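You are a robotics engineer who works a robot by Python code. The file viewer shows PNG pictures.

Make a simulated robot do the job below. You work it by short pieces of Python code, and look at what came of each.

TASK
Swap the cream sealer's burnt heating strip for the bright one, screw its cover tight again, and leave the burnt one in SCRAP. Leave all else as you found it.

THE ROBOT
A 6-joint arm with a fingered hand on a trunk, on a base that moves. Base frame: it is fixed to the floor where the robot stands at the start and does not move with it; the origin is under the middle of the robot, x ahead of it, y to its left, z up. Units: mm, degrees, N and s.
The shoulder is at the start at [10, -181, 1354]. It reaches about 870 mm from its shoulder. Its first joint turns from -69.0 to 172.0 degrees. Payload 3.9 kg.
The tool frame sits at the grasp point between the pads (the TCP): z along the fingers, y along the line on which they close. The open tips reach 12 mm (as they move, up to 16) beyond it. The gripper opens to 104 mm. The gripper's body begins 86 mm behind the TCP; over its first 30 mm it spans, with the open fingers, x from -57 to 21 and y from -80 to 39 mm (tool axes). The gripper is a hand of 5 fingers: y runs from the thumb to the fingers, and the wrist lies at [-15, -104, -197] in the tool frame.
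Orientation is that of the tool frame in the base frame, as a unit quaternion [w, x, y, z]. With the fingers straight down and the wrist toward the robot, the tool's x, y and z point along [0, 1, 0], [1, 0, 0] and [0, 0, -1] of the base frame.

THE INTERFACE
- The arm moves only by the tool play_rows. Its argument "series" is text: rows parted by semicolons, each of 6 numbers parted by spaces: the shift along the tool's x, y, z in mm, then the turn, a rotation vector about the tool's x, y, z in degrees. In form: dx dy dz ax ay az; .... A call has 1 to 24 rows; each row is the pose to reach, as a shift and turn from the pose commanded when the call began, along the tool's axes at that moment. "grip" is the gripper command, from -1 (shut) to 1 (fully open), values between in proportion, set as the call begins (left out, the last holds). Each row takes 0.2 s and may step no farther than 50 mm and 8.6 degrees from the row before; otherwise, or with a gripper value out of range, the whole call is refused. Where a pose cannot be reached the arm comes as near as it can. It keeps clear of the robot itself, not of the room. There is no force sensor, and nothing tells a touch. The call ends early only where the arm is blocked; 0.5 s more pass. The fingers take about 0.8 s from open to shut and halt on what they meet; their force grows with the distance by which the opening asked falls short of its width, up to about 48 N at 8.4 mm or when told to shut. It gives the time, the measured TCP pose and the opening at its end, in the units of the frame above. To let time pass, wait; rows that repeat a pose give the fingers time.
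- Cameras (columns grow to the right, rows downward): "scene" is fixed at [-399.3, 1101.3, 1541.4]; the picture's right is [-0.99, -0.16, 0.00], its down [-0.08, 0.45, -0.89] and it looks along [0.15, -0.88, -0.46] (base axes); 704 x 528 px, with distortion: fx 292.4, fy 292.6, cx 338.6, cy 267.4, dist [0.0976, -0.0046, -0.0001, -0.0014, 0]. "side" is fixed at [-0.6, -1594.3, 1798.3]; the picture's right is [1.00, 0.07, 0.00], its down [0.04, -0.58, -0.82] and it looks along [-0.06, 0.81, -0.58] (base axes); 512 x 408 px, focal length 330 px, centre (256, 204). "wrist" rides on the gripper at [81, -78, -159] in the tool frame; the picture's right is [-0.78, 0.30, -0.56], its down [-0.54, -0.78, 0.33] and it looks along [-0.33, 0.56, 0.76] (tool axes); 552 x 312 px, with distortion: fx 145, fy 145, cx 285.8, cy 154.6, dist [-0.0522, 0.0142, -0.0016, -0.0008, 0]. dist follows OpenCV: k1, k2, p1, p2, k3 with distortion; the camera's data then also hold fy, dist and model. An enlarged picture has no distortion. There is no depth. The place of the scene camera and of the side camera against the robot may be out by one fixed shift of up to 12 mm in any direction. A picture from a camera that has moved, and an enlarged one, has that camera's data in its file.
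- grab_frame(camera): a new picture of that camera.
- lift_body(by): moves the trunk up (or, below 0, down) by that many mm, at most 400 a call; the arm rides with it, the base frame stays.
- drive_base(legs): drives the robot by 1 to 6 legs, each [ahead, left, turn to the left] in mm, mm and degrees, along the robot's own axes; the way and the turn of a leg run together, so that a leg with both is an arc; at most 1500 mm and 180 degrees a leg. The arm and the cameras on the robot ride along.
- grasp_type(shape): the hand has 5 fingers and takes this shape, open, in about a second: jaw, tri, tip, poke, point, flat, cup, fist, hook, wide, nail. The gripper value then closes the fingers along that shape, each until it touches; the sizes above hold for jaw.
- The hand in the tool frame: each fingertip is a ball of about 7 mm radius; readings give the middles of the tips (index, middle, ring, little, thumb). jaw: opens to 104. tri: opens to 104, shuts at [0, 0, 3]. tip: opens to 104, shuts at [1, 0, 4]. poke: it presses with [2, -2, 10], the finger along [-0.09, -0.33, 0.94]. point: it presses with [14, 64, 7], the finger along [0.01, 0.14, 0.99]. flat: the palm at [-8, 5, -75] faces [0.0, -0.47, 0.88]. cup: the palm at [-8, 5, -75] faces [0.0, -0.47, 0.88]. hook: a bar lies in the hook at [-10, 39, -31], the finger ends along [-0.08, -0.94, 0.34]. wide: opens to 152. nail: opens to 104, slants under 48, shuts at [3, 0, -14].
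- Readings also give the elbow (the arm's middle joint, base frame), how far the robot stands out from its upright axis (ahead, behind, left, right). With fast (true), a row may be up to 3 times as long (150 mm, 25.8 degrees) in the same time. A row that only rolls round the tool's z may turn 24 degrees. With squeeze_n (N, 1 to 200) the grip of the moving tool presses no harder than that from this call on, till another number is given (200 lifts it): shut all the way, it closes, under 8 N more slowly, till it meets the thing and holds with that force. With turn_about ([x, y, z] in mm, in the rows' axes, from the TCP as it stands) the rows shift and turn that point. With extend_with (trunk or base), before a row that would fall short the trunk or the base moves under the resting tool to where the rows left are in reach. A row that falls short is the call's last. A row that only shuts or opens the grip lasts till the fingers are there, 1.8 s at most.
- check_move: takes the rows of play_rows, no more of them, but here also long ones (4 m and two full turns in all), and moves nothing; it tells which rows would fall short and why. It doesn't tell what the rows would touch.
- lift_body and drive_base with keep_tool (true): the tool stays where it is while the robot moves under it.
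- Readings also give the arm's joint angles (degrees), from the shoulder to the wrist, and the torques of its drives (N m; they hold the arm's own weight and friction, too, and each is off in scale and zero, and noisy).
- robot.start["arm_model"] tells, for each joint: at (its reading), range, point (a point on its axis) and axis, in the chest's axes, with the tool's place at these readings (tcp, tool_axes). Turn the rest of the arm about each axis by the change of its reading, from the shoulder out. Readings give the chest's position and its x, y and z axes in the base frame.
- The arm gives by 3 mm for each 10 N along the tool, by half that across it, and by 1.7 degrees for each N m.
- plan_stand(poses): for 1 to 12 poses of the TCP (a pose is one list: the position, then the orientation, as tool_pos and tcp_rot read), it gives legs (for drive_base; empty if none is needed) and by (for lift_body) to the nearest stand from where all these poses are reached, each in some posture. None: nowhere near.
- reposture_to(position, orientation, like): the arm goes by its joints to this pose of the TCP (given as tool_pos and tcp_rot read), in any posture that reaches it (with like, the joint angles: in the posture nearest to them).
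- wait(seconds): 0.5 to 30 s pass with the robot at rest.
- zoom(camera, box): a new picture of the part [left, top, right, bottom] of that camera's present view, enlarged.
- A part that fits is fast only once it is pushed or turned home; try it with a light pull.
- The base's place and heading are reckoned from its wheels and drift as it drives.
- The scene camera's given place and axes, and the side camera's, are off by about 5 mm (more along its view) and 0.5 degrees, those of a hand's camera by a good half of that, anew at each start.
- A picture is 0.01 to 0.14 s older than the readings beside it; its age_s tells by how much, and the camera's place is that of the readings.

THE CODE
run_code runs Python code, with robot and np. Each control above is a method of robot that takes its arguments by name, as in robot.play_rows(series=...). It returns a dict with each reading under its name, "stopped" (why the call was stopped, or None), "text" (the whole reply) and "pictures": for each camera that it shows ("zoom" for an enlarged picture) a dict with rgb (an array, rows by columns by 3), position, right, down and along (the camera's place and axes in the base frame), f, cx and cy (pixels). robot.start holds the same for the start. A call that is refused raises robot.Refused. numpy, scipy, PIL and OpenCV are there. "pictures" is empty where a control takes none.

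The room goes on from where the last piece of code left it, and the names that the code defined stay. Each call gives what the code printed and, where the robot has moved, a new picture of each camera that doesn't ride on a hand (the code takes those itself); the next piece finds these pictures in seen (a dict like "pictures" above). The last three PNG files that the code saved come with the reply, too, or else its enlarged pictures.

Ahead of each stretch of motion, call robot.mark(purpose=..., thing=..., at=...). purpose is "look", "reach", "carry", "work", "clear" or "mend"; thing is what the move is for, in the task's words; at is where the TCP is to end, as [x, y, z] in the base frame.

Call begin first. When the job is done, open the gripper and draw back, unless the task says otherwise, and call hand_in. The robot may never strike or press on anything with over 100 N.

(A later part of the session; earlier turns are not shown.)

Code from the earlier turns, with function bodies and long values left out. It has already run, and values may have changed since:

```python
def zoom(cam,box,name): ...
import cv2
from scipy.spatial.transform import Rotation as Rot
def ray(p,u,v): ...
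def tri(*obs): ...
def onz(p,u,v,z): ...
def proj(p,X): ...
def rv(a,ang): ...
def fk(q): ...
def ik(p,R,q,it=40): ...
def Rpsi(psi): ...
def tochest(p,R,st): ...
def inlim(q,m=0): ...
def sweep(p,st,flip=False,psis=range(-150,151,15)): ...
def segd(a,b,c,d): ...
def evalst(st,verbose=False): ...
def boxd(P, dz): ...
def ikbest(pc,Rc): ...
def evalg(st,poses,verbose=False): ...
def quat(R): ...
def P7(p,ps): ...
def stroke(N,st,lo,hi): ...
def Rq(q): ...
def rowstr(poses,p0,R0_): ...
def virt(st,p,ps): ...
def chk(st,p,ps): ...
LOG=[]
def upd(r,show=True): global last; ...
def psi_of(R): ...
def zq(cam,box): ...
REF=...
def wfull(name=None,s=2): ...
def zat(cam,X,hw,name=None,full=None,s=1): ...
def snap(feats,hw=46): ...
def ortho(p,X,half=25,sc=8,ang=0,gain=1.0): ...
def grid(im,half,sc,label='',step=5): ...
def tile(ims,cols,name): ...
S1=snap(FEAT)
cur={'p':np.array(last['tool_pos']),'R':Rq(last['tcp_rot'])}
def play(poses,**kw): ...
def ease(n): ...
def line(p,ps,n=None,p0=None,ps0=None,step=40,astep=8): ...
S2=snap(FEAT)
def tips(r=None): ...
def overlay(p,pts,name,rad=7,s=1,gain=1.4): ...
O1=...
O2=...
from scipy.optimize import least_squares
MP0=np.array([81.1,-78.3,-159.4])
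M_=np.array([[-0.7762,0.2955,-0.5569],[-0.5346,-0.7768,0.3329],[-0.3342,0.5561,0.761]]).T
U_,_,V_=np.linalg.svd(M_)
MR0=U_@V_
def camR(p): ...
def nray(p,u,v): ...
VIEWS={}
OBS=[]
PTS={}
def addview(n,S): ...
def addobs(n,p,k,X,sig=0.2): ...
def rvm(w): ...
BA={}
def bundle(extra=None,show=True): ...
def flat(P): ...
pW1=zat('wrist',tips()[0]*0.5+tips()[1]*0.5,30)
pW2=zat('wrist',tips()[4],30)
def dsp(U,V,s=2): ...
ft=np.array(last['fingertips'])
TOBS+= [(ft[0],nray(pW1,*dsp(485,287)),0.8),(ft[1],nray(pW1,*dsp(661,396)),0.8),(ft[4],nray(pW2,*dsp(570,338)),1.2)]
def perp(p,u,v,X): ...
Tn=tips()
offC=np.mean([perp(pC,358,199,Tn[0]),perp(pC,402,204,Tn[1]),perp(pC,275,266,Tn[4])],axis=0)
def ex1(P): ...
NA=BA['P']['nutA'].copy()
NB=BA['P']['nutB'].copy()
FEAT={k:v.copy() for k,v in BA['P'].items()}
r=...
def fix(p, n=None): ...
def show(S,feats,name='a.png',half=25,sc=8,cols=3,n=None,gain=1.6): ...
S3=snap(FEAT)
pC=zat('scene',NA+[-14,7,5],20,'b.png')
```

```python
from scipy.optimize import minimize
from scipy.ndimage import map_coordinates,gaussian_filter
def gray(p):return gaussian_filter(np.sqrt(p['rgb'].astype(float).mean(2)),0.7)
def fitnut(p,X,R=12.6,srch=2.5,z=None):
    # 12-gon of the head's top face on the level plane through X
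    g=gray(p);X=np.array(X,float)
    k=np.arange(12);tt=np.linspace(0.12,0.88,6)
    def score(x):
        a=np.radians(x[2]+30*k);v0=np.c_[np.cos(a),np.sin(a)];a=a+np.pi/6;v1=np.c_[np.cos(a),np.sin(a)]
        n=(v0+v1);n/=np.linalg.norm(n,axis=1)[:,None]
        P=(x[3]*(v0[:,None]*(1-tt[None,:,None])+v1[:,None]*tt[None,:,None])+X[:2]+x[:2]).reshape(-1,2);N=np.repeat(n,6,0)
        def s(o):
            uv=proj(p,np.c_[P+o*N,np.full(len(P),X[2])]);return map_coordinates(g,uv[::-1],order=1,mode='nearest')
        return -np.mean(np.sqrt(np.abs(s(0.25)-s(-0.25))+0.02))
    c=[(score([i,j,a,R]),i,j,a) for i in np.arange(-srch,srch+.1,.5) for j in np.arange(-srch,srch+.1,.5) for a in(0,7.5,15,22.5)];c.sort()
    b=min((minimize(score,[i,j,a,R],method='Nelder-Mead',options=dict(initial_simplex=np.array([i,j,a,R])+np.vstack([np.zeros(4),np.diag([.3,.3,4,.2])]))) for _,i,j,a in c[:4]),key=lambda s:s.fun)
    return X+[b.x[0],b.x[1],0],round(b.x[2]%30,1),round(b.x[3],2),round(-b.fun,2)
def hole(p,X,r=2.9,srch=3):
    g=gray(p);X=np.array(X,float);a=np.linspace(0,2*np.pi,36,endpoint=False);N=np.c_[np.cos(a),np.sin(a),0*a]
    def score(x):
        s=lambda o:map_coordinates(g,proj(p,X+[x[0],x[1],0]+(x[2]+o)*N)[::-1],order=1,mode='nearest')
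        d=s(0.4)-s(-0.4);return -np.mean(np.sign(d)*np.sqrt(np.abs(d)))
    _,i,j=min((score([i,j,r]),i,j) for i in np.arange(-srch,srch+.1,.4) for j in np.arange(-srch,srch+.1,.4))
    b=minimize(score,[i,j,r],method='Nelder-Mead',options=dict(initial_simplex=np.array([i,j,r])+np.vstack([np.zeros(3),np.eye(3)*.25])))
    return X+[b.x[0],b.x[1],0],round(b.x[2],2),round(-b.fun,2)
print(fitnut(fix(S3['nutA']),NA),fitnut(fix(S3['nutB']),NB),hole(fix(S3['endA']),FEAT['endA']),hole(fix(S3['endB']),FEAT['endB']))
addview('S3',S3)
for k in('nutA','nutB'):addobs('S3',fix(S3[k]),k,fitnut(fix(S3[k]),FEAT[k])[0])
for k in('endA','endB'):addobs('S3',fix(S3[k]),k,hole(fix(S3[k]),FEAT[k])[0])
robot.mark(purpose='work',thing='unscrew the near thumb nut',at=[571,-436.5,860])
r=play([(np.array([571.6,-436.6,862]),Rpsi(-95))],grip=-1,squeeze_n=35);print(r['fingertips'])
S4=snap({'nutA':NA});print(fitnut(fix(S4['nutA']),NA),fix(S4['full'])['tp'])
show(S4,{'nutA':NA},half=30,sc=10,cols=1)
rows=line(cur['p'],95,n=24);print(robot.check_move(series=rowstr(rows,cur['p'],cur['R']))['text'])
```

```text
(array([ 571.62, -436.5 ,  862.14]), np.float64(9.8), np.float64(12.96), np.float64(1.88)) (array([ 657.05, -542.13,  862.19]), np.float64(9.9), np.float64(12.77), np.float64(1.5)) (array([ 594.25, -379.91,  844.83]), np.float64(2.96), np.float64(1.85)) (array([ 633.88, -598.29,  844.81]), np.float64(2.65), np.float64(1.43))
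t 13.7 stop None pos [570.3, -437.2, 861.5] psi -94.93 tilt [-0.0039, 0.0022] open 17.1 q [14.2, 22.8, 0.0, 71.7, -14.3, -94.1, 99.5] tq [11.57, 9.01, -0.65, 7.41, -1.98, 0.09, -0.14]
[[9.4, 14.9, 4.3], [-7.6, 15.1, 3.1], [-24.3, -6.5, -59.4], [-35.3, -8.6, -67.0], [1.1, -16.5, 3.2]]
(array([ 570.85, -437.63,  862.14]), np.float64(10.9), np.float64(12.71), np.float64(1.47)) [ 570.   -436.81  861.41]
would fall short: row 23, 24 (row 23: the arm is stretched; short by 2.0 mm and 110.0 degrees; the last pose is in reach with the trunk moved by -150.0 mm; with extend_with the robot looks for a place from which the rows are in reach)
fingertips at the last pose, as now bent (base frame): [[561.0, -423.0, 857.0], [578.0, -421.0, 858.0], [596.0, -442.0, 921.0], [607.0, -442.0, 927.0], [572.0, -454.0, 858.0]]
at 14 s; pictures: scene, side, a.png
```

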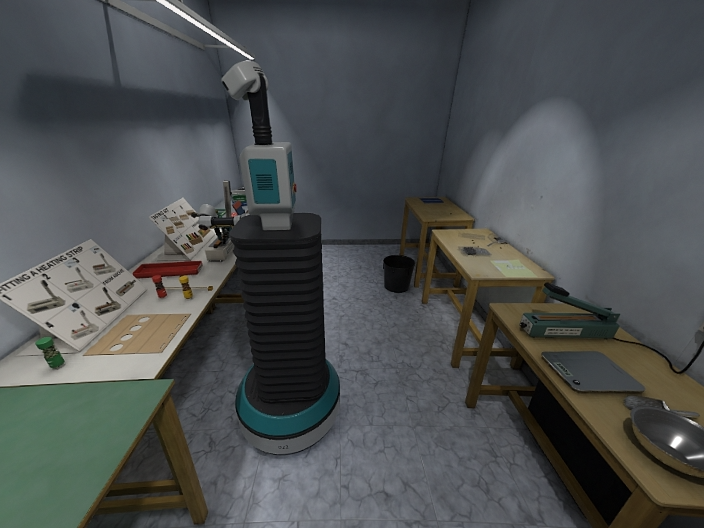

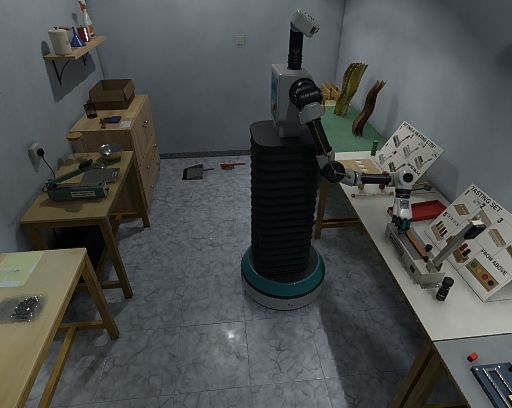

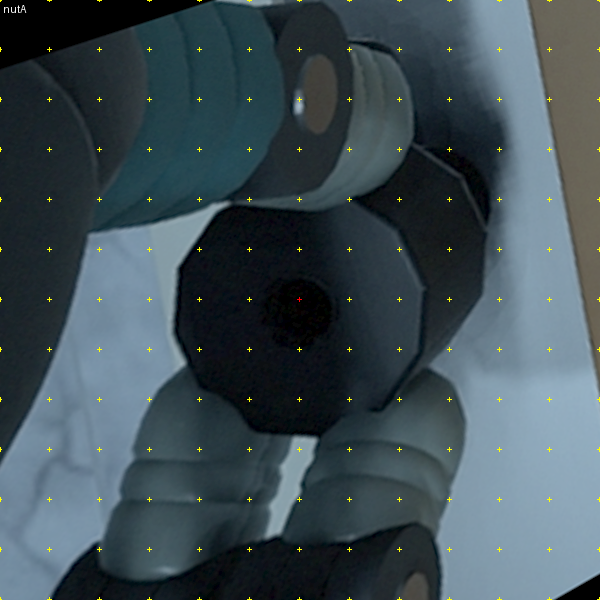

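```python
def turnrows(ps1,off=(0,0),dz=0,step=8.4,n=None):
    ps0=psi_of(cur['R']);o=np.array([off[0],off[1],0.]);c=cur['p']+cur['R']@o
    if n is None:n=min(24,int(np.ceil(abs(ps1-ps0)/step))+1)
    w=np.ones(n);w[0]=w[-1]=0.55;s=np.cumsum(w)/w.sum()
    return [(c+[0,0,dz*t]-Rpsi(ps0+t*(ps1-ps0))@o,Rpsi(ps0+t*(ps1-ps0))) for t in s]
rows=turnrows(83,(0.9,0.5),dz=0.3)
t=robot.check_move(series=rowstr(rows,cur['p'],cur['R']));print(t['text']);assert t['every row is in reach'] is not False
r=play(rows);print(r['fingertips'])
S5=snap(FEAT);print(fitnut(fix(S5['nutA']),NA),fix(S5['full'])['tp'],cur['p'])
show(S5,FEAT)
pC=zat('scene',NA+[-14,7,5],20,'b.png');pS=zat('side',NA+[-14,7,5],20,'c.png')
```

```text
every row is in reach
fingertips at the last pose, as now bent (base frame): [[566.0, -422.0, 858.0], [583.0, -424.0, 859.0], [596.0, -448.0, 922.0], [607.0, -450.0, 928.0], [570.0, -455.0, 859.0]]
t 18.8 stop None pos [577.1, -430.4, 861.8] psi 82.89 tilt [0.0091, 0.0175] open 0.1 q [30.3, 43.0, 0.0, 42.0, 73.7, -90.7, -103.9] tq [8.99, 22.46, -0.68, 3.06, -4.33, 0.13, -0.5]
[[9.9, 8.3, 4.6], [-7.7, 7.3, 2.0], [-24.9, -3.9, -65.3], [-37.2, -5.0, -69.9], [-7.8, 6.1, -2.6]]
(array([ 570.5 , -436.65,  862.14]), np.float64(26.7), np.float64(12.44), np.float64(1.02)) [ 576.92 -429.89  862.01] [ 573.29 -437.78  862.3 ]
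at 19 s; pictures: scene, side, a.png, b.png, c.png
```

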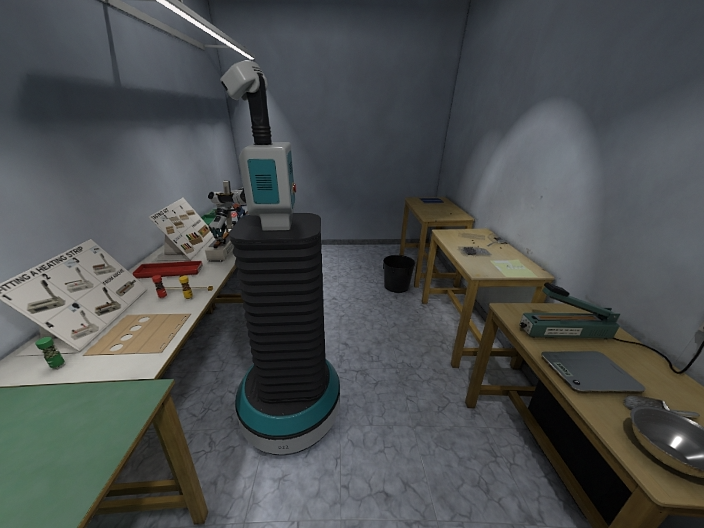

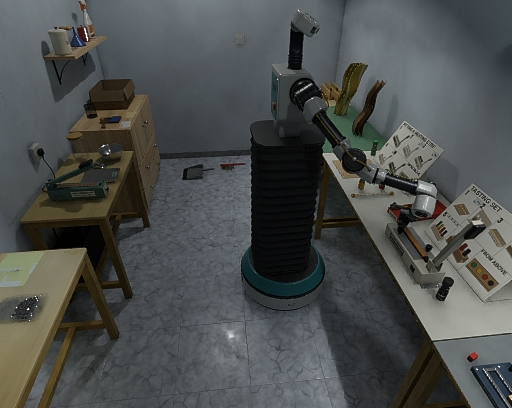

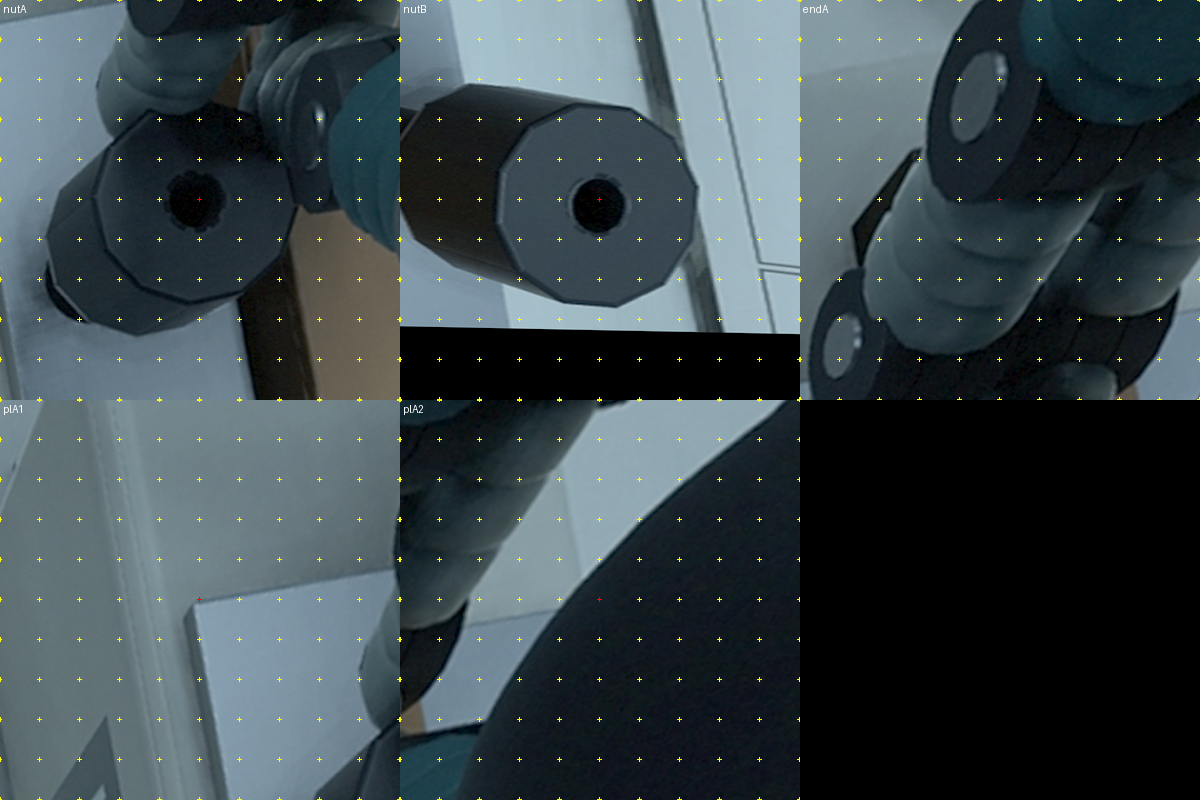

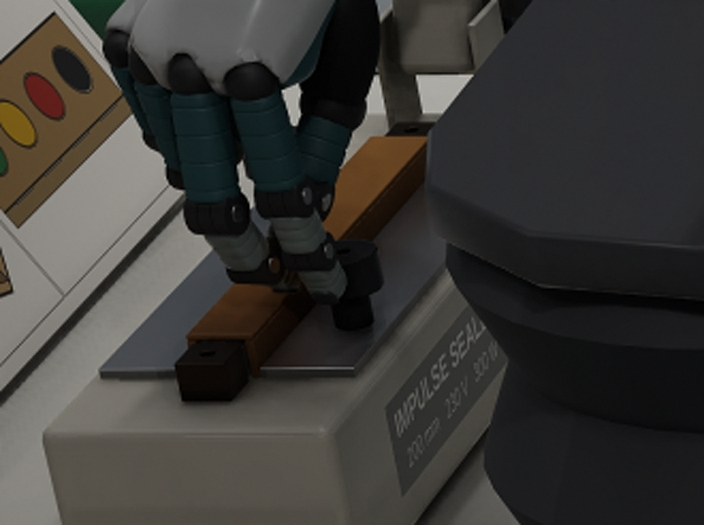

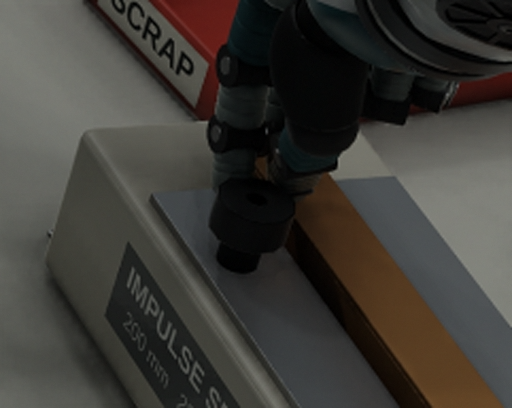

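```python
robot.mark(purpose='mend',thing='near thumb nut: free the slipped fingers',at=[578,-428,880])
r=play([(np.array([578.5,-428.5,863]),Rpsi(83)),(np.array([579.5,-427,868]),Rpsi(83)),(np.array([579,-428,880]),Rpsi(83))],squeeze_n=12);print(r['fingertips'],r['chest position'])
S6=snap(FEAT);print(fitnut(fix(S6['nutA']),NA),fix(S6['full'])['tp'],cur['p'])
show(S6,FEAT)
pC=zat('scene',NA+[-14,7,5],20,'b.png');pS=zat('side',NA+[-14,7,5],20,'c.png')
```

```text
t 20.5 stop None pos [578.4, -427.1, 879.6] psi 82.89 tilt [0.0022, 0.0039] open 0.1 q [25.7, 44.8, 0.0, 52.1, 76.2, -91.4, -97.0] tq [11.85, 12.6, -0.62, 6.32, -0.13, -0.02, -0.13]
[[7.0, -3.4, 1.0], [-6.3, 5.9, 4.8], [-24.9, -3.9, -65.3], [-37.2, -5.0, -69.9], [-4.2, 1.6, -1.1]] [52.2, -27.0, 1353.5]
(array([ 570.77, -436.05,  862.14]), np.float64(23.9), np.float64(12.73), np.float64(1.22)) [ 577.85 -426.93  879.7 ] [ 579. -428.  880.]
at 21 s; pictures: scene, side, a.png, b.png, c.png
```

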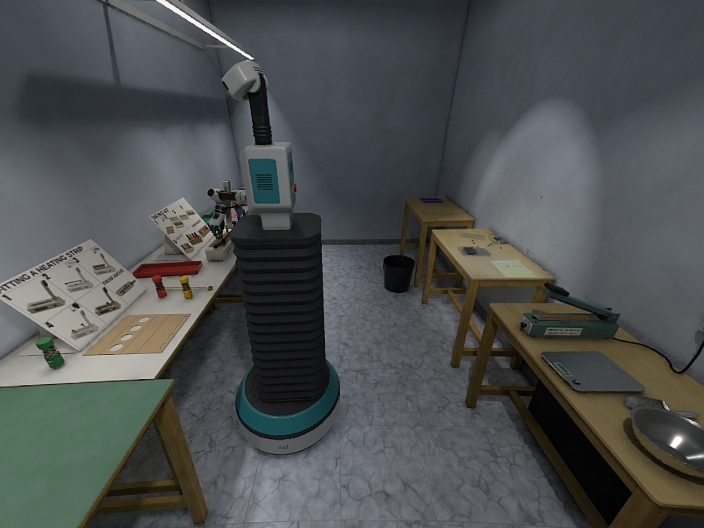

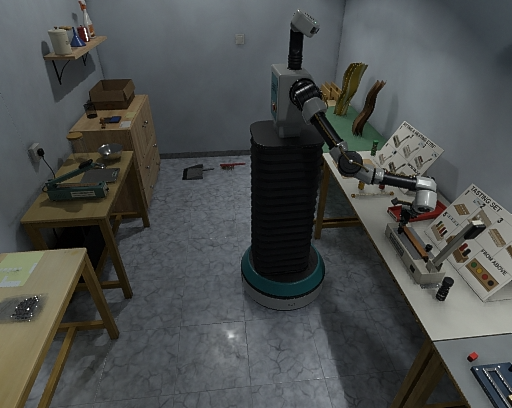

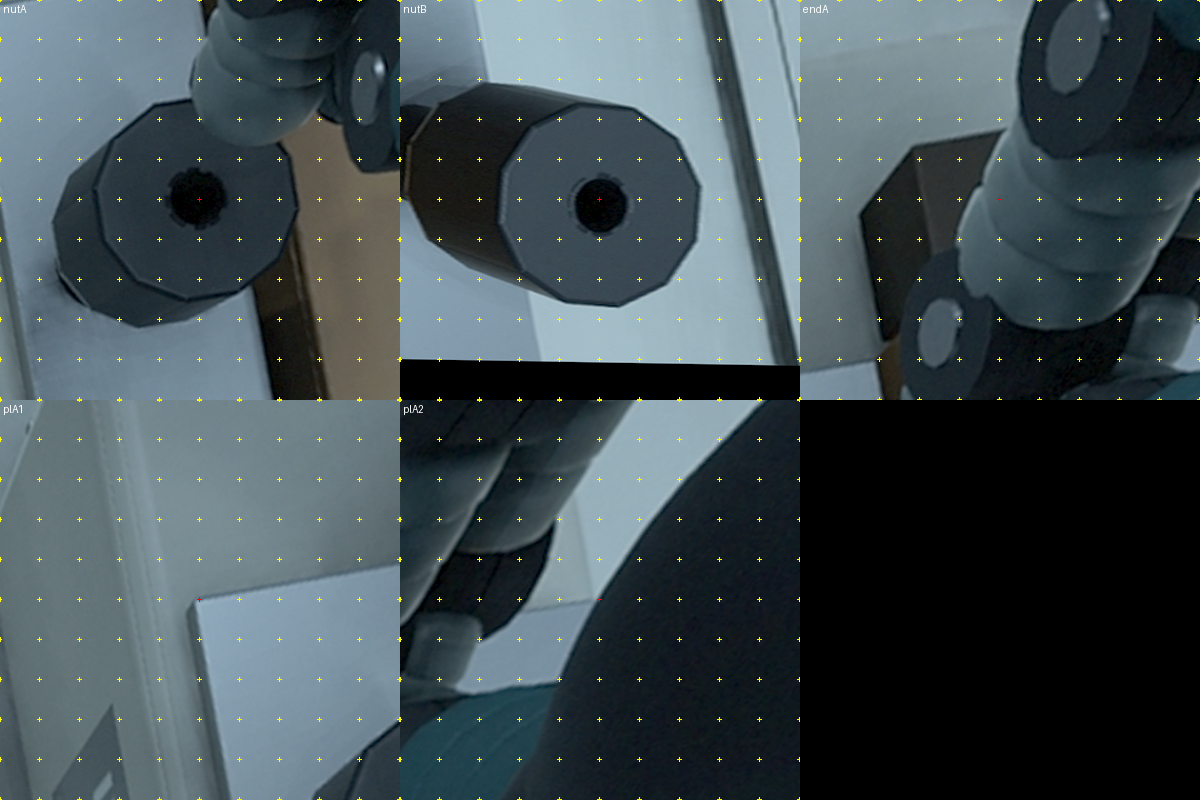

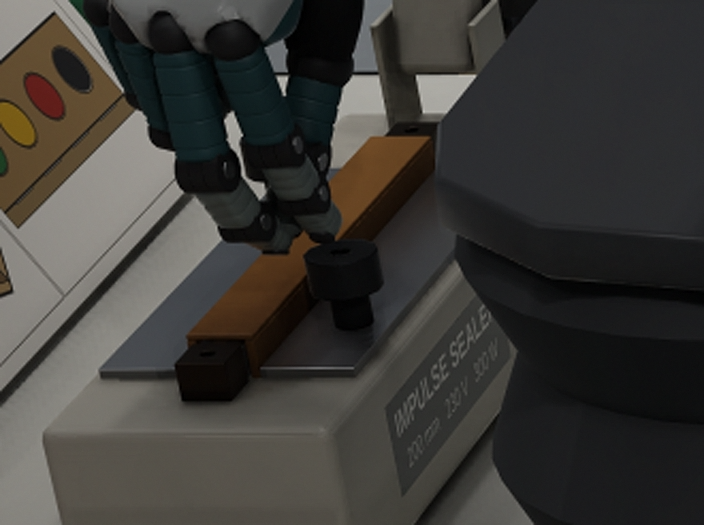

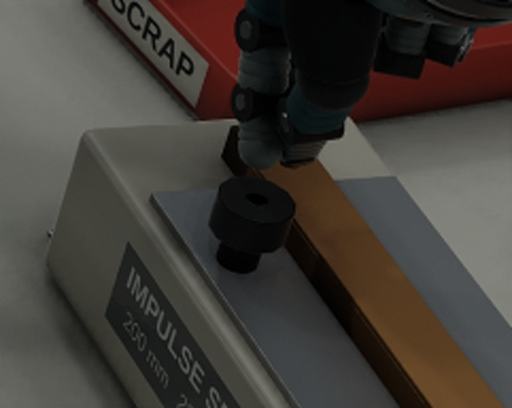

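```python
def rewarp(p,q):
    # picture p resampled to the intrinsics of q (same fixed camera)
    s=q['f']/p['f'];M=np.array([[s,0,q['cx']-s*p['cx']],[0,s,q['cy']-s*p['cy']]]);return cv2.warpAffine(p['rgb'],M,q['rgb'].shape[1::-1],flags=cv2.INTER_CUBIC)
def gm(im,g=1.8):return np.clip(255*(im/255.)**(1/g),0,255).astype(np.uint8)
a=gm(rewarp(REF['scene'],pC))[225:345,290:400];b=gm(pC['rgb'])[225:345,290:400]
a2=gm(rewarp(REF['side'],pS))[165:285,195:305];b2=gm(pS['rgb'])[165:285,195:305]
tile([cv2.resize(i,None,fx=3,fy=3,interpolation=cv2.INTER_CUBIC) for i in(a,b,a2,b2)],4,'a.png')
print(pC['f'],pS['f'])
ST=(81,-16.1,12.2,0)
def qpath(N,pss):
    pc,Rc,c,Rb=tochest(N,Rpsi(0),ST);q,ok=ikbest(pc,Rc)
    for ps in np.linspace(0,pss[0],15):pc,Rc,c,Rb=tochest(N,Rpsi(ps),ST);q,ok=ik(pc,Rc,q)
    Q=[]
    for ps in pss:pc,Rc,c,Rb=tochest(N,Rpsi(ps),ST);q,ok=ik(pc,Rc,q);Q.append(q.copy())
    return np.array(Q),pc
for N,hi in((NA,83),(NB,15)):
  for w,tau in((40,0.1),(40,0.2),(20,0.2)):
    pss=np.arange(-95,hi,w*0.02);Q,pc=qpath(N,pss);qf=Q[0].copy();E=[]
    for q in Q:
        qf+=(q-qf)*0.02/tau;p,R,_,_=fk(qf);E.append(R.T@(p-pc))
    E=np.array(E);ii=np.linspace(0,len(E)-1,10).astype(int);print(w,tau,[(int(pss[i]),E[i].round(1).tolist()) for i in ii])
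for n,S in(('S5',S5),('S6',S6)):
    addview(n,S);addobs(n,fix(S['nutB']),'nutB',fitnut(fix(S['nutB']),NB)[0])
addobs('S5',fix(S5['plA1']),'plA1',FEAT['plA1']+[-0.6,-0.5,0]);addobs('S6',fix(S6['plA1']),'plA1',FEAT['plA1']+[-0.3,0.1,0])
bundle(ex1)
```

```text
4910.4 4204.8
40 0.1 [(-95, [-0.0, 0.0, -0.0]), (-75, [0.0, 0.2, 0.1]), (-55, [-0.1, 0.2, 0.1]), (-35, [-0.1, 0.1, 0.1]), (-16, [-0.0, -0.0, 0.2]), (3, [0.0, -0.2, 0.2]), (23, [-0.1, -0.3, 0.4]), (42, [-0.2, -0.4, 0.4]), (62, [-0.3, -0.5, 0.2]), (82, [-0.4, -0.9, 0.4])]
40 0.2 [(-95, [-0.0, 0.0, -0.0]), (-75, [0.0, 0.4, 0.4]), (-55, [-0.2, 0.8, 0.5]), (-35, [-0.4, 0.6, 0.5]), (-16, [-0.3, 0.1, 0.7]), (3, [0.1, -0.5, 1.0]), (23, [-0.2, -1.1, 1.5]), (42, [-0.9, -1.9, 1.8]), (62, [-1.1, -2.1, 1.3]), (82, [-1.5, -3.2, 1.4])]
20 0.2 [(-95, [-0.0, 0.0, -0.0]), (-75, [0.0, 0.2, 0.1]), (-55, [-0.1, 0.2, 0.1]), (-35, [-0.1, 0.1, 0.1]), (-16, [-0.0, -0.0, 0.2]), (3, [0.0, -0.2, 0.3]), (23, [-0.2, -0.4, 0.4]), (43, [-0.3, -0.5, 0.4]), (62, [-0.4, -0.6, 0.3]), (82, [-0.5, -1.0, 0.4])]
40 0.1 [(-95, [-5.6, -10.7, -0.5]), (-83, [0.3, 1.5, -0.4]), (-71, [-0.0, 1.3, -0.3]), (-59, [-0.1, 0.8, -0.2]), (-47, [-0.1, 0.7, -0.2]), (-34, [-0.0, 0.6, -0.2]), (-22, [0.0, 0.6, -0.2]), (-10, [-0.0, 0.6, -0.1]), (1, [-0.6, 0.9, -0.1]), (14, [20.4, -2.3, 0.2])]
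40 0.2 [(-95, [-5.6, -10.7, -0.5]), (-83, [-0.3, 0.0, -0.7]), (-71, [0.3, 5.1, -1.1]), (-59, [-0.5, 4.5, -1.2]), (-47, [-0.6, 3.5, -1.1]), (-34, [-0.4, 2.6, -0.8]), (-22, [-0.1, 2.6, -0.7]), (-10, [0.0, 2.8, -0.6]), (1, [-1.1, 3.4, -0.6]), (14, [12.3, -0.6, -0.2])]
20 0.2 [(-95, [-5.6, -10.7, -0.5]), (-82, [0.3, 1.7, -0.4]), (-70, [0.0, 1.5, -0.3]), (-58, [-0.1, 0.9, -0.3]), (-46, [-0.1, 0.8, -0.3]), (-34, [-0.0, 0.6, -0.2]), (-22, [0.0, 0.7, -0.2]), (-9, [-0.0, 0.7, -0.1]), (2, [-0.7, 1.0, -0.2]), (14, [18.1, -2.3, 0.4])]
cost 289.7 mount [ 1.03  1.05  5.56 -0.12  0.54  0.22] [0.73 0.74 0.96 0.49 0.48 0.93]
 view S1 [ 557.23 -428.62  935.56] d [-0.47  0.58 -0.04  0.23  0.02 -0.3 ]
 view S2 [ 565.96 -432.74  900.33] d [-0.04  0.26 -0.27  0.31 -0.2   0.25]
 view S3 [ 570.87 -435.72  859.53] d [-0.03  0.88  0.33  0.4  -0.27  0.2 ]
 view S5 [ 576.76 -430.01  861.45] d [-0.34  0.39 -0.35  0.06  0.32 -0.35]
 view S6 [ 577.69 -427.18  878.97] d [-0.71 -0.08 -0.63 -0.1  -0.04 -0.02]
  nutA [ 571.04 -436.74  853.09] [0.28 0.29 0.77]
  nutB [ 657.9  -544.49  853.48] [0.71 0.71 0.77]
  endA [ 594.66 -378.89  836.63] [0.39 0.37 0.85]
  plA1 [ 551.35 -399.17  825.  ] [0.32 0.32 0.84]
  plA2 [ 642.59 -383.23  825.04] [0.5  0.49 0.87]
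  endB [ 634.38 -600.69  836.69] [0.91 1.02 0.88]
at 21 s; pictures: a.png
```

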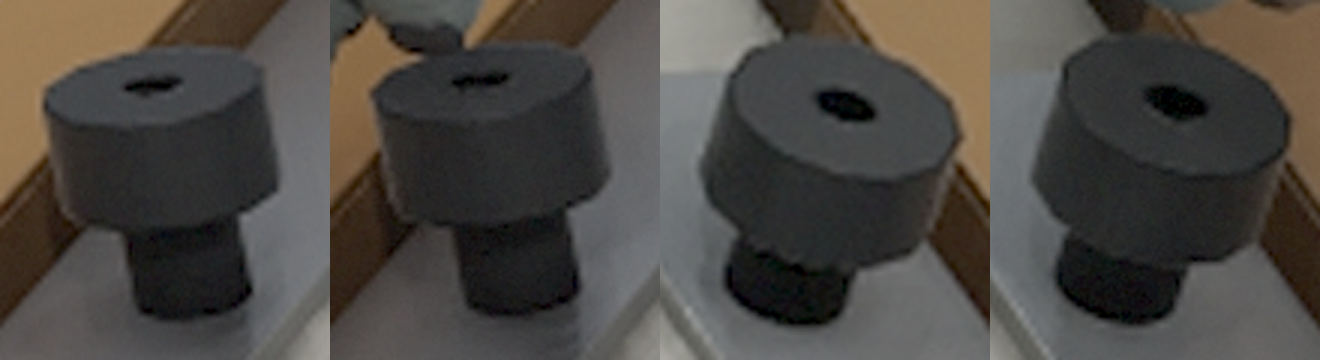

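```python
def resid():
    for i,(n,k,d,sig) in enumerate(OBS):
        tp,tR=BA['V'][n];X=BA['mR'].T@(tR.T@(BA['P'][k]-tp)-BA['mp']);print(i,n,k,(X-d*(X@d)).round(2))
resid()
```

```text
0 S1 nutA [-0.26  0.13 -0.06]
1 S1 nutB [ 0.13 -0.03 -0.02]
2 S1 endA [ 0.06 -0.02  0.02]
3 S1 plA1 [ 0.04 -0.02  0.02]
4 S1 plA2 [-0.08 -0.   -0.02]
5 S2 nutA [-0.18 -0.1  -0.  ]
6 S2 nutB [-0.05 -0.03 -0.03]
7 S2 endA [ 0.07 -0.05  0.04]
8 S2 endB [-0.03  0.07  0.02]
9 S2 plA1 [ 0.09  0.19 -0.06]
10 S2 plA2 [ 0.01 -0.08  0.03]
11 S3 nutA [-0.05 -0.05  0.01]
12 S3 nutB [-0.07  0.09  0.02]
13 S3 endA [-0.05  0.07 -0.05]
14 S3 endB [ 0.02 -0.04 -0.02]
15 S5 nutB [-0.14 -0.01  0.04]
16 S6 nutB [-0.08 -0.07  0.08]
17 S5 plA1 [0.06 0.04 0.01]
18 S6 plA1 [-0.02  0.13 -0.01]
at 21 s; pictures: none, as the robot has not moved
```

```python
RC=REF['scene']
def ex1(P):
    return np.r_[flat(P),(perp(RC,326,236.5,P['nutA'])-offC)/1.2,(np.linalg.norm(P['nutA']-P['nutB'])-135.1)/1.2,(np.linalg.norm(P['endA']-P['endB'])-223.6)/1.5]
bundle(ex1)
for n,S in(('S5',S5),('S6',S6)):print(fitnut(fix(S['nutA'],n),BA['P']['nutA']+[0,0,0.5]))
for L in LOG[3:]:print(L['tool_pos'],L['chest position'],L['chest axes'][2],L['robot x, y, heading'])
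```

```text
cost 30.2 mount [ 0.6   1.31  0.46 -0.18  0.11 -0.28] [0.73 0.73 0.96 0.49 0.48 0.93]
 view S1 [ 557.59 -429.16  935.56] d [-0.11  0.04 -0.04  0.16  0.03 -0.29]
 view S2 [ 565.54 -433.27  900.82] d [-0.46 -0.27  0.22  0.08 -0.17  0.14]
 view S3 [ 570.27 -436.27  860.46] d [-0.63  0.33  1.26  0.18 -0.22  0.11]
 view S5 [ 577.07 -429.74  862.03] d [-0.03  0.66  0.23  0.03  0.18 -0.25]
 view S6 [ 577.9  -427.05  879.35] d [-0.5   0.05 -0.25 -0.13 -0.14  0.06]
  nutA [ 570.98 -436.8   861.74] [0.28 0.29 0.76]
  nutB [ 656.93 -543.05  861.81] [0.71 0.71 0.77]
  endA [ 594.08 -379.73  844.72] [0.39 0.37 0.85]
  plA1 [ 551.34 -399.94  833.35] [0.32 0.32 0.84]
  plA2 [ 641.45 -383.92  833.4 ] [0.5  0.48 0.86]
  endB [ 633.73 -599.36  844.68] [0.9  1.01 0.88]
(array([ 570.95, -436.33,  862.24]), np.float64(29.1), np.float64(12.76), np.float64(1.02))
(array([ 570.83, -436.37,  862.24]), np.float64(24.6), np.float64(12.74), np.float64(1.22))
[566.0, -433.0, 900.6] [51.7, -27.4, 1352.0] [0.0013, -0.003, 1.0] [80.9, -16.1, 12.2]
[570.9, -436.6, 859.2] [51.7, -27.4, 1352.0] [0.0013, -0.003, 1.0] [80.9, -16.1, 12.2]
[570.3, -437.2, 861.5] [51.4, -26.9, 1352.0] [0.0011, -0.0027, 1.0] [80.9, -16.1, 12.2]
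[577.1, -430.4, 861.8] [53.7, -23.3, 1353.5] [0.0021, -0.0006, 1.0] [80.9, -16.1, 12.2]
[578.4, -427.1, 879.6] [52.2, -27.0, 1353.5] [0.0015, -0.0039, 1.0] [81.0, -16.1, 12.2]
at 21 s; pictures: none, as the robot has not moved
```

```python
NA=BA['P']['nutA'].copy();NB=BA['P']['nutB'].copy();FEAT={k:v.copy() for k,v in BA['P'].items()}
def bias(ps):  # true minus commanded TCP
    t=(ps+95)/178;return np.array([-1.0,0.0,-1.8])*(1-t)+t*np.array([-1.1,0.95,-0.6])
def cmd(p,ps):return (np.array(p,float)-bias(ps),Rpsi(ps))
def gv(op):return float(op/104*2-1)
robot.mark(purpose='mend',thing='regrip the near thumb nut',at=[571,-436.7,860])
ps0=psi_of(cur['R']);n=23;w=np.ones(n);w[0]=.5;w[-1]=.5;s=np.cumsum(w)/w.sum()
p0=cur['p']+bias(ps0);tgt=np.array([NA[0],NA[1],859.8])
rows=[]
for t in s:
    a=min(1,t/0.4);b=np.clip((t-0.45)/0.55,0,1);b=3*b*b-2*b**3
    rows.append(cmd(np.r_[p0[:2]+a*(tgt[:2]-p0[:2]),p0[2]+b*(tgt[2]-p0[2])],ps0+t*(-95-ps0)))
r=play(rows,grip=gv(46));print(r['fingertips'])
def nutstate(N,name=None):
    S=snap({'nut':N},hw=46);p=fix(S['nut']);X,a,R,sc=fitnut(p,N);off=p['tR'].T@(X-p['tp'])
    print('nut',X,'angle',a,'R',R,'score',sc,'| in tool',off,'tp',p['tp'])
    if name:show(S,{'nut':N},name,half=30,sc=10,cols=1)
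    return X,a,off,S
o=nutstate(NA+[0,0,.5],'a.png')
```

```text
t 26.2 stop None pos [573.7, -438.1, 860.2] psi -95.16 tilt [0.0022, 0.0039] open 46.2 q [14.6, 22.8, 0.0, 71.1, -14.4, -93.5, 99.7] tq [11.54, 8.2, -0.46, 7.32, -1.5, -0.1, -0.23]
[[9.3, 29.5, 4.2], [-8.0, 29.3, 4.0], [-24.8, -6.6, -55.9], [-35.6, -8.3, -62.0], [-0.6, -30.7, 2.5]]
nut [ 570.59 -437.35  862.24] angle 23.4 R 12.79 score 1.9 | in tool [-2.34 -0.25 -1.88] tp [ 572.9  -437.8   860.36]
at 26 s; pictures: scene, side, a.png
```

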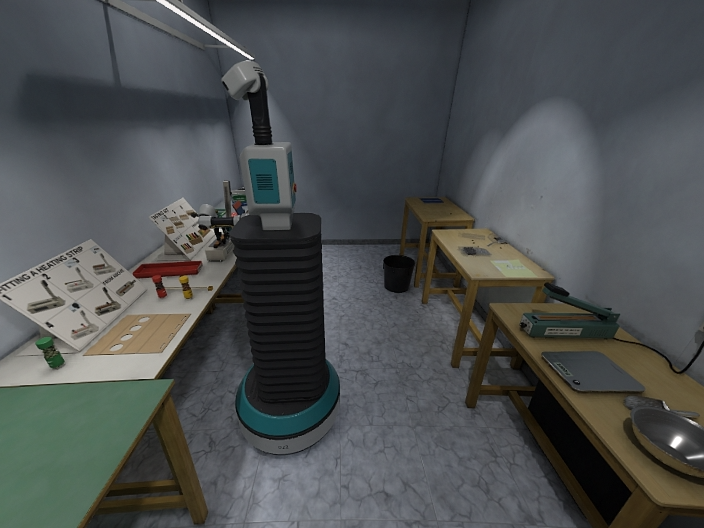

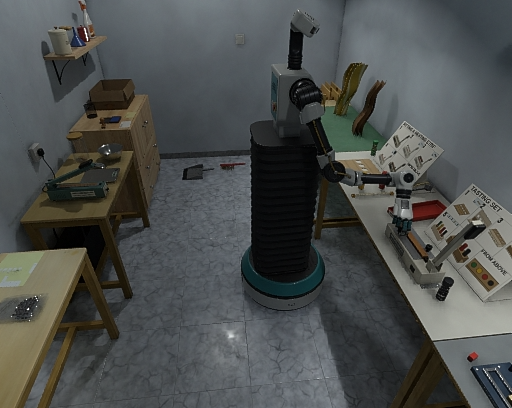

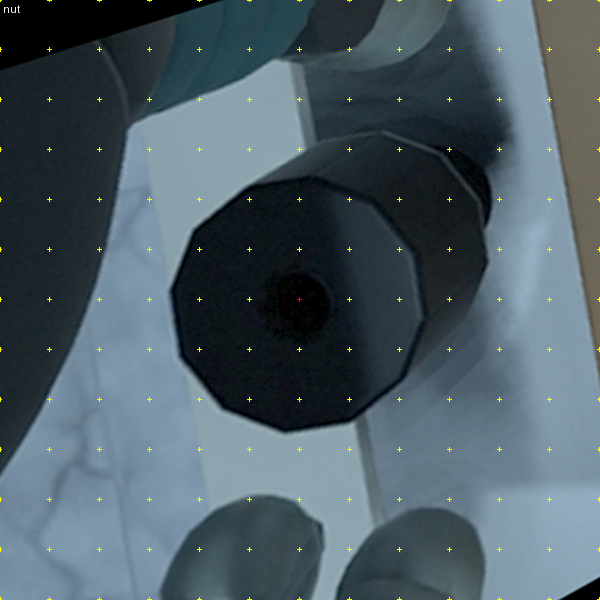

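```python
robot.mark(purpose='work',thing='unscrew the near thumb nut',at=[571,-436.7,860])
r=play([(cur['p']+[-1.2,0.4,0],cur['R'])],grip=-1,squeeze_n=12);print(r['fingertips'])
o=nutstate(NA+[0,0,.5])
def spin(ps1,p1=None,step=5,**kw):
    ps0=psi_of(cur['R']);p0=cur['p'].copy();p1=p0 if p1 is None else np.array(p1,float)
    n=min(24,int(np.ceil(abs(ps1-ps0)/step))+1);w=np.ones(n);w[0]=w[-1]=0.55;s=np.cumsum(w)/w.sum()
    r=play([(p0+t*(p1-p0),Rpsi(ps0+t*(ps1-ps0))) for t in s],**kw);ft=np.array(r['fingertips']);print('   tips',ft[[0,1,4]].tolist());return r
if abs(o[2][0])<1.6:
    r=spin(-40,cur['p']+[0.5,-0.2,0]);o=nutstate(NA+[0,0,.7],'a.png');print(cur['p'])
```

```text
t 26.8 stop None pos [570.9, -437.6, 861.3] psi -95.16 tilt [0.0021, 0.0019] open 33.0 q [14.3, 22.8, 0.0, 71.7, -14.4, -93.7, 99.8] tq [11.65, 7.06, -0.18, 7.27, -1.45, -0.1, -0.19]
[[9.5, 22.3, 3.9], [-8.2, 22.2, 3.4], [-24.8, -6.6, -55.9], [-35.6, -8.3, -62.0], [-0.1, -24.9, 3.4]]
nut [ 569.85 -437.2   862.24] angle 24.2 R 12.82 score 1.85 | in tool [-0.6   0.32 -1.32] tp [ 570.49 -436.93  860.92]
t 30.0 stop None pos [570.8, -437.2, 861.6] psi -40.31 tilt [-0.0035, 0.0028] open 18.0 q [-5.4, 34.6, 0.0, 90.4, 2.6, -64.4, 61.4] tq [7.29, 10.68, -0.37, 7.68, -1.39, 0.48, -0.18]
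   tips [[8.9, 14.8, 4.4], [-9.2, 16.3, 3.9], [0.5, -18.1, 2.6]]
nut [ 570.88 -437.96  862.44] angle 12.2 R 12.77 score 1.57 | in tool [-1.01  1.12 -0.89] tp [ 570.67 -436.47  861.55]
[ 571.28 -436.6   861.6 ]
at 30 s; pictures: scene, side, a.png
```

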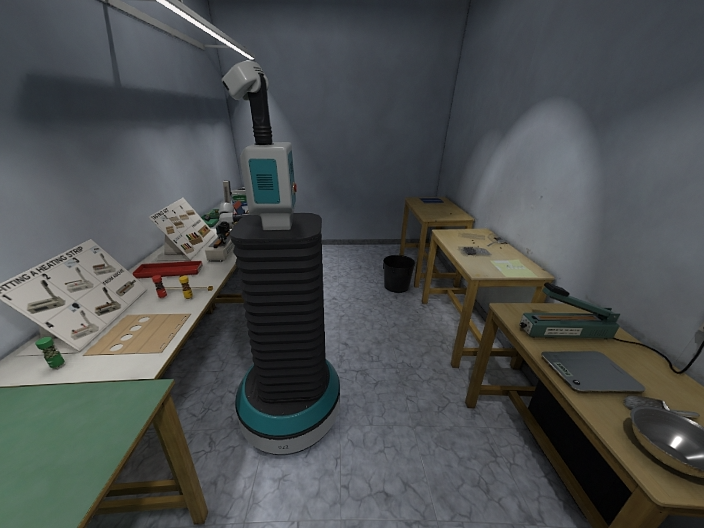

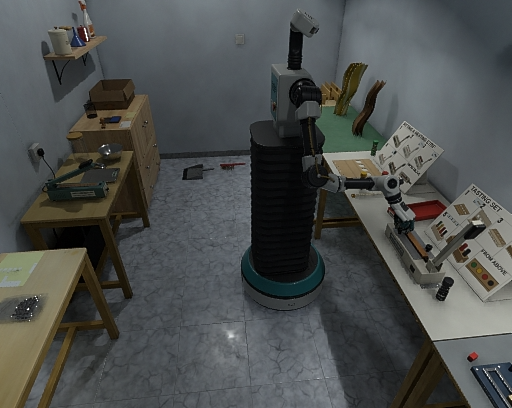

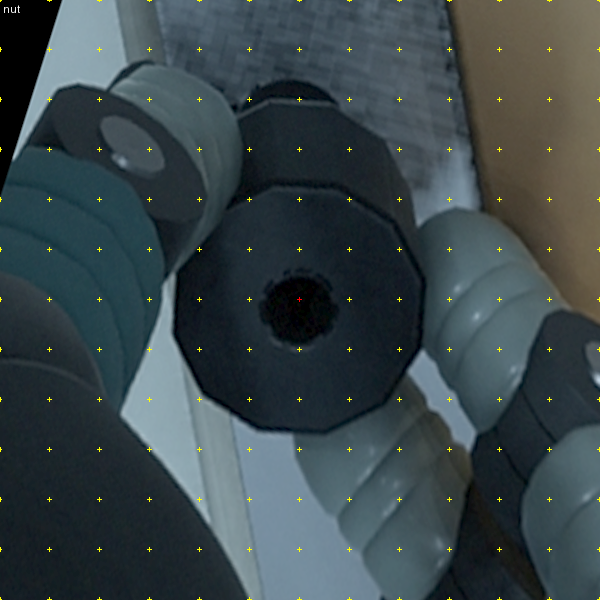

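```python
def gripok(r):
    ft=np.array(r['fingertips']);return r['opening']>15 and abs(ft[4,0]-(ft[0,0]+ft[1,0])/2)<3.5
r=spin(10,[571.6,-437.2,861.6]);o=nutstate(NA+[0,0,1])
if gripok(r):
    r=spin(62,[571.8,-437.4,861.6]);o=nutstate(NA+[0,0,1],'a.png')
def cmpnut(which='A',name='b.png'):
    X=(NA if which=='A' else NB)+[-14,7,2];ims=[]
    for cam in('scene','side'):
        p=zat(cam,X,20);u,v=proj(p,X).astype(int);sl=np.s_[v-60:v+60,u-55:u+55]
        ims+=[gm(rewarp(REF[cam],p))[sl],gm(p['rgb'])[sl]]
    tile([cv2.resize(i,None,fx=3,fy=3,interpolation=cv2.INTER_CUBIC) for i in ims],4,name)
cmpnut()
```

```text
t 32.6 stop None pos [572.0, -437.6, 860.8] psi 9.65 tilt [0.0039, 0.0046] open 17.9 q [-12.4, 50.6, 0.0, 90.0, 48.4, -40.4, 3.5] tq [6.88, 14.75, -0.48, 4.69, -1.46, 0.98, -0.31]
   tips [[8.9, 14.8, 4.4], [-8.0, 15.2, 4.0], [0.5, -18.1, 2.6]]
nut [ 571.23 -437.59  862.74] angle 29.3 R 12.75 score 1.44 | in tool [-0.04  0.29 -1.75] tp [ 570.94 -437.6   860.99]
t 35.3 stop None pos [572.1, -437.6, 860.9] psi 61.98 tilt [0.0024, 0.0097] open 17.9 q [11.6, 49.4, 0.0, 63.4, 84.9, -73.1, -77.4] tq [11.13, 14.35, -0.75, 5.4, -0.55, 0.55, -0.28]
   tips [[8.9, 14.8, 4.4], [-8.0, 15.2, 4.0], [0.5, -18.1, 2.6]]
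nut [ 571.53 -436.91  862.74] angle 20.8 R 12.61 score 1.11 | in tool [ 0.18  0.6  -1.8 ] tp [ 571.41 -437.51  860.93]
at 35 s; pictures: scene, side, a.png, b.png
```

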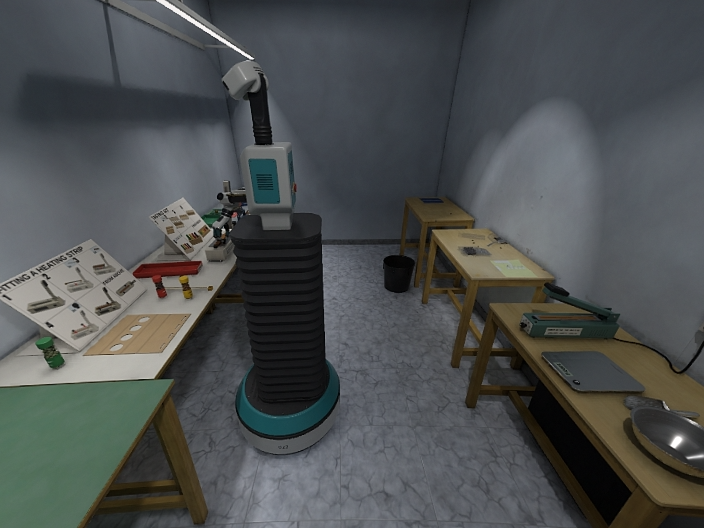

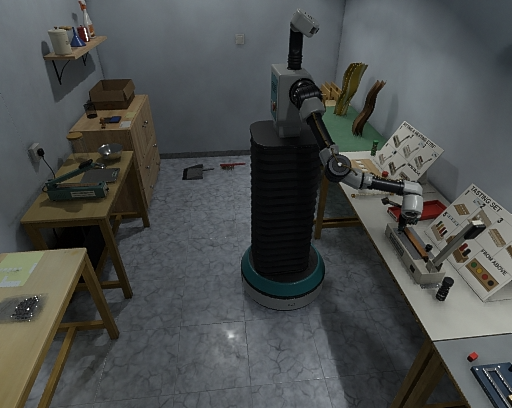

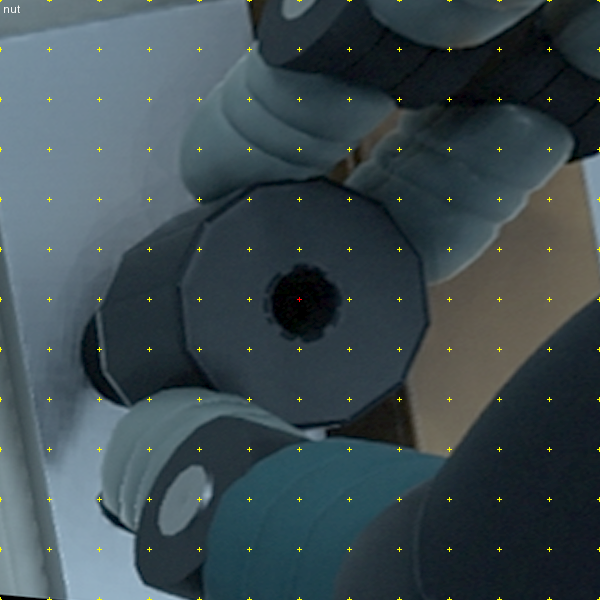

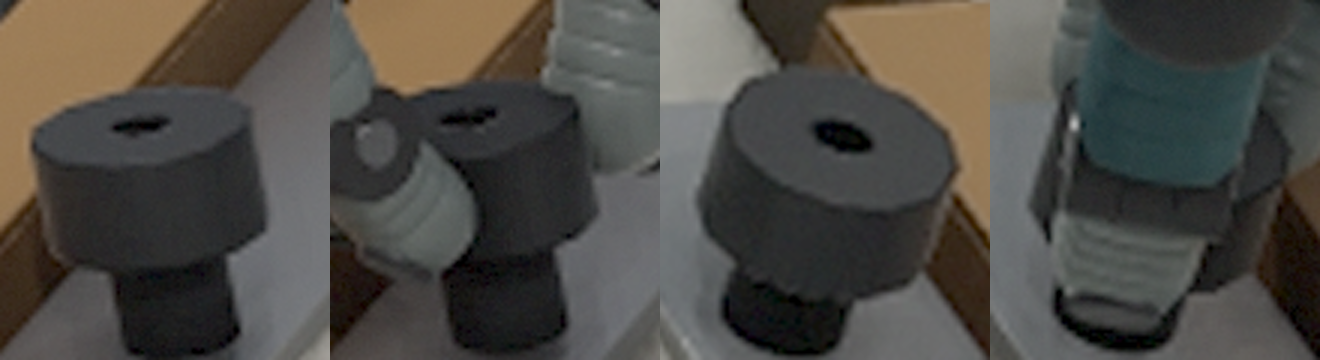

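```python
robot.mark(purpose='work',thing='light pull on the near thumb nut',at=[571.5,-437.3,863.5])
r=play([(cur['p']+[0,0,2.5],cur['R'])]);o=nutstate(NA+[0,0,1.2]);cmpnut()
```

```text
t 36.0 stop None pos [571.5, -437.9, 862.0] psi 61.98 tilt [-0.001, 0.0044] open 17.7 q [11.4, 49.5, 0.0, 63.8, 84.7, -73.1, -77.0] tq [11.72, 17.17, -0.91, 6.71, -0.6, 0.97, -0.24]
nut [ 571.61 -437.02  862.94] angle 21.1 R 12.62 score 1.13 | in tool [ 0.13  0.74 -0.94] tp [ 571.38 -437.73  861.99]
at 36 s; pictures: scene, side, b.png
```

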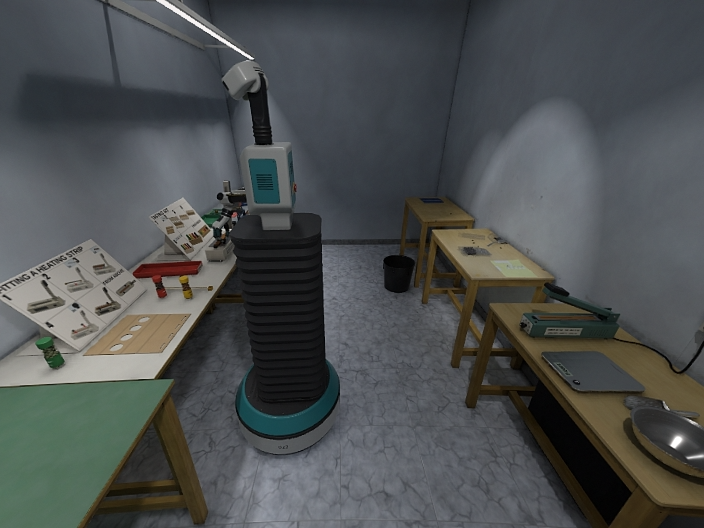

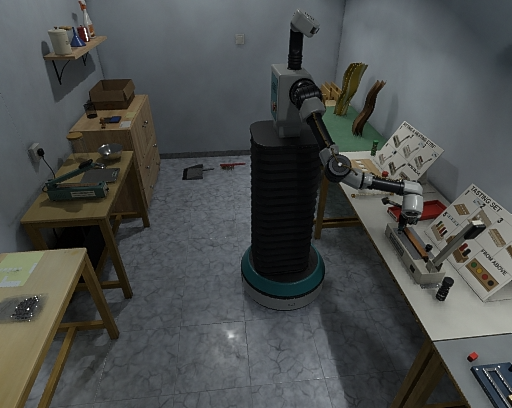

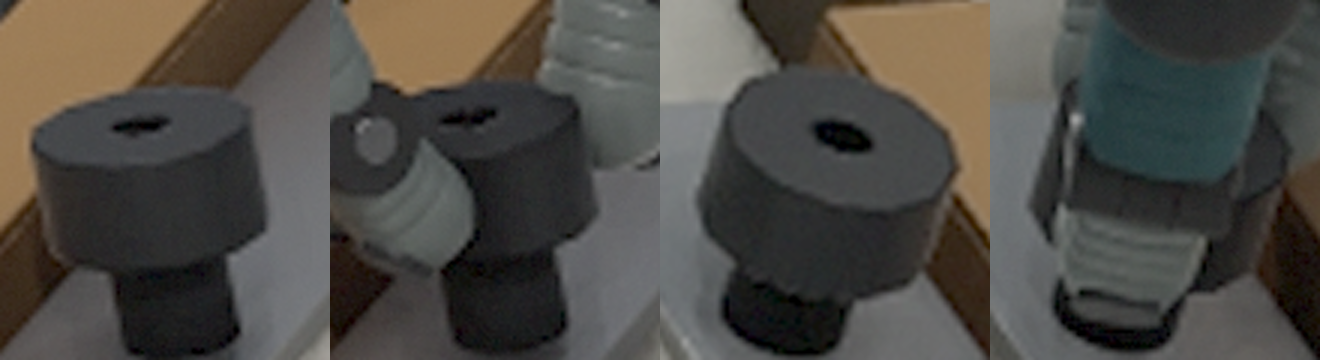

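```python
def windback(ps1,p1,op=42):
    ps0=psi_of(cur['R']);p0=cur['p'].copy();p1=np.array(p1,float)
    n=int(np.ceil(abs(ps1-ps0)/8.4))+1;w=np.ones(n);w[0]=w[-1]=0.55;s=np.cumsum(w)/w.sum()
    return play([(p0,cur['R'])]+[(p0+t*(p1-p0),Rpsi(ps0+t*(ps1-ps0))) for t in s],grip=gv(op))
def shut(n=12):
    r=play([(cur['p'].copy(),cur['R'])],grip=-1,squeeze_n=n);print('   tips',np.array(r['fingertips'])[[0,1,4]].tolist());return r
def stroke2(ps1,p1,lift=0,step=6.9):
    ps0=psi_of(cur['R']);p0=cur['p'].copy();p1=np.array(p1,float)
    n=min(24,int(np.ceil(abs(ps1-ps0)/step))+1);w=np.ones(n);w[0]=w[-1]=0.55;s=np.cumsum(w)/w.sum()
    r=play([(p0+t*(p1-p0)+[0,0,lift*np.clip((t-0.75)/0.25,0,1)],Rpsi(ps0+t*(ps1-ps0))) for t in s]);print('   tips',np.array(r['fingertips'])[[0,1,4]].tolist());return r
robot.mark(purpose='work',thing='unscrew the near thumb nut',at=[571,-436.7,861])
r=windback(-95,[570.4,-436.4,861.6]);o=nutstate(NA+[0,0,1.0])
if np.abs(o[2][:2]).max()<1.7:
    r=shut(12);o=nutstate(NA+[0,0,1.0])
    r=stroke2(62,[571.7,-437.3,862.1],lift=2.2);o=nutstate(NA+[0,0,1.6],'a.png');cmpnut()
```

```text
t 41.5 stop None pos [569.8, -436.3, 860.7] psi -95.27 tilt [-0.0038, 0.0042] open 41.6 q [14.1, 22.8, 0.0, 71.9, -14.4, -94.1, 99.9] tq [11.55, 7.65, -0.67, 7.42, -1.48, -0.18, -0.11]
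nut [ 570.01 -436.73  862.74] angle 21.8 R 12.82 score 1.89 | in tool [ 1.19  0.43 -2.13] tp [ 568.86 -436.18  860.61]
t 43.2 stop None pos [569.5, -436.8, 860.4] psi -95.16 tilt [-0.0059, 0.0023] open 18.4 q [14.1, 22.8, 0.0, 71.9, -14.4, -94.1, 99.8] tq [12.56, 7.2, -0.44, 7.95, -1.38, -0.08, -0.17]
   tips [[8.6, 15.7, 4.3], [-9.3, 14.4, 4.1], [0.2, -18.9, 3.4]]
nut [ 569.98 -436.97  862.74] angle 19.3 R 12.81 score 1.65 | in tool [ 1.49  0.08 -2.37] tp [ 568.49 -436.76  860.38]
t 48.6 stop None pos [571.1, -437.6, 863.0] psi 62.09 tilt [0.0044, 0.0092] open 18.3 q [11.2, 49.7, 0.0, 63.9, 85.2, -72.8, -77.4] tq [10.64, 16.75, -0.6, 5.2, -0.7, -0.17, -0.17]
   tips [[9.5, 14.9, 4.8], [-8.9, 13.7, 2.5], [1.4, -17.9, 2.9]]
nut [ 570.63 -436.23  863.34] angle 19.4 R 12.7 score 1.09 | in tool [ 0.53  0.65 -0.98] tp [ 570.8  -437.05  862.35]
at 49 s; pictures: scene, side, a.png, b.png
```

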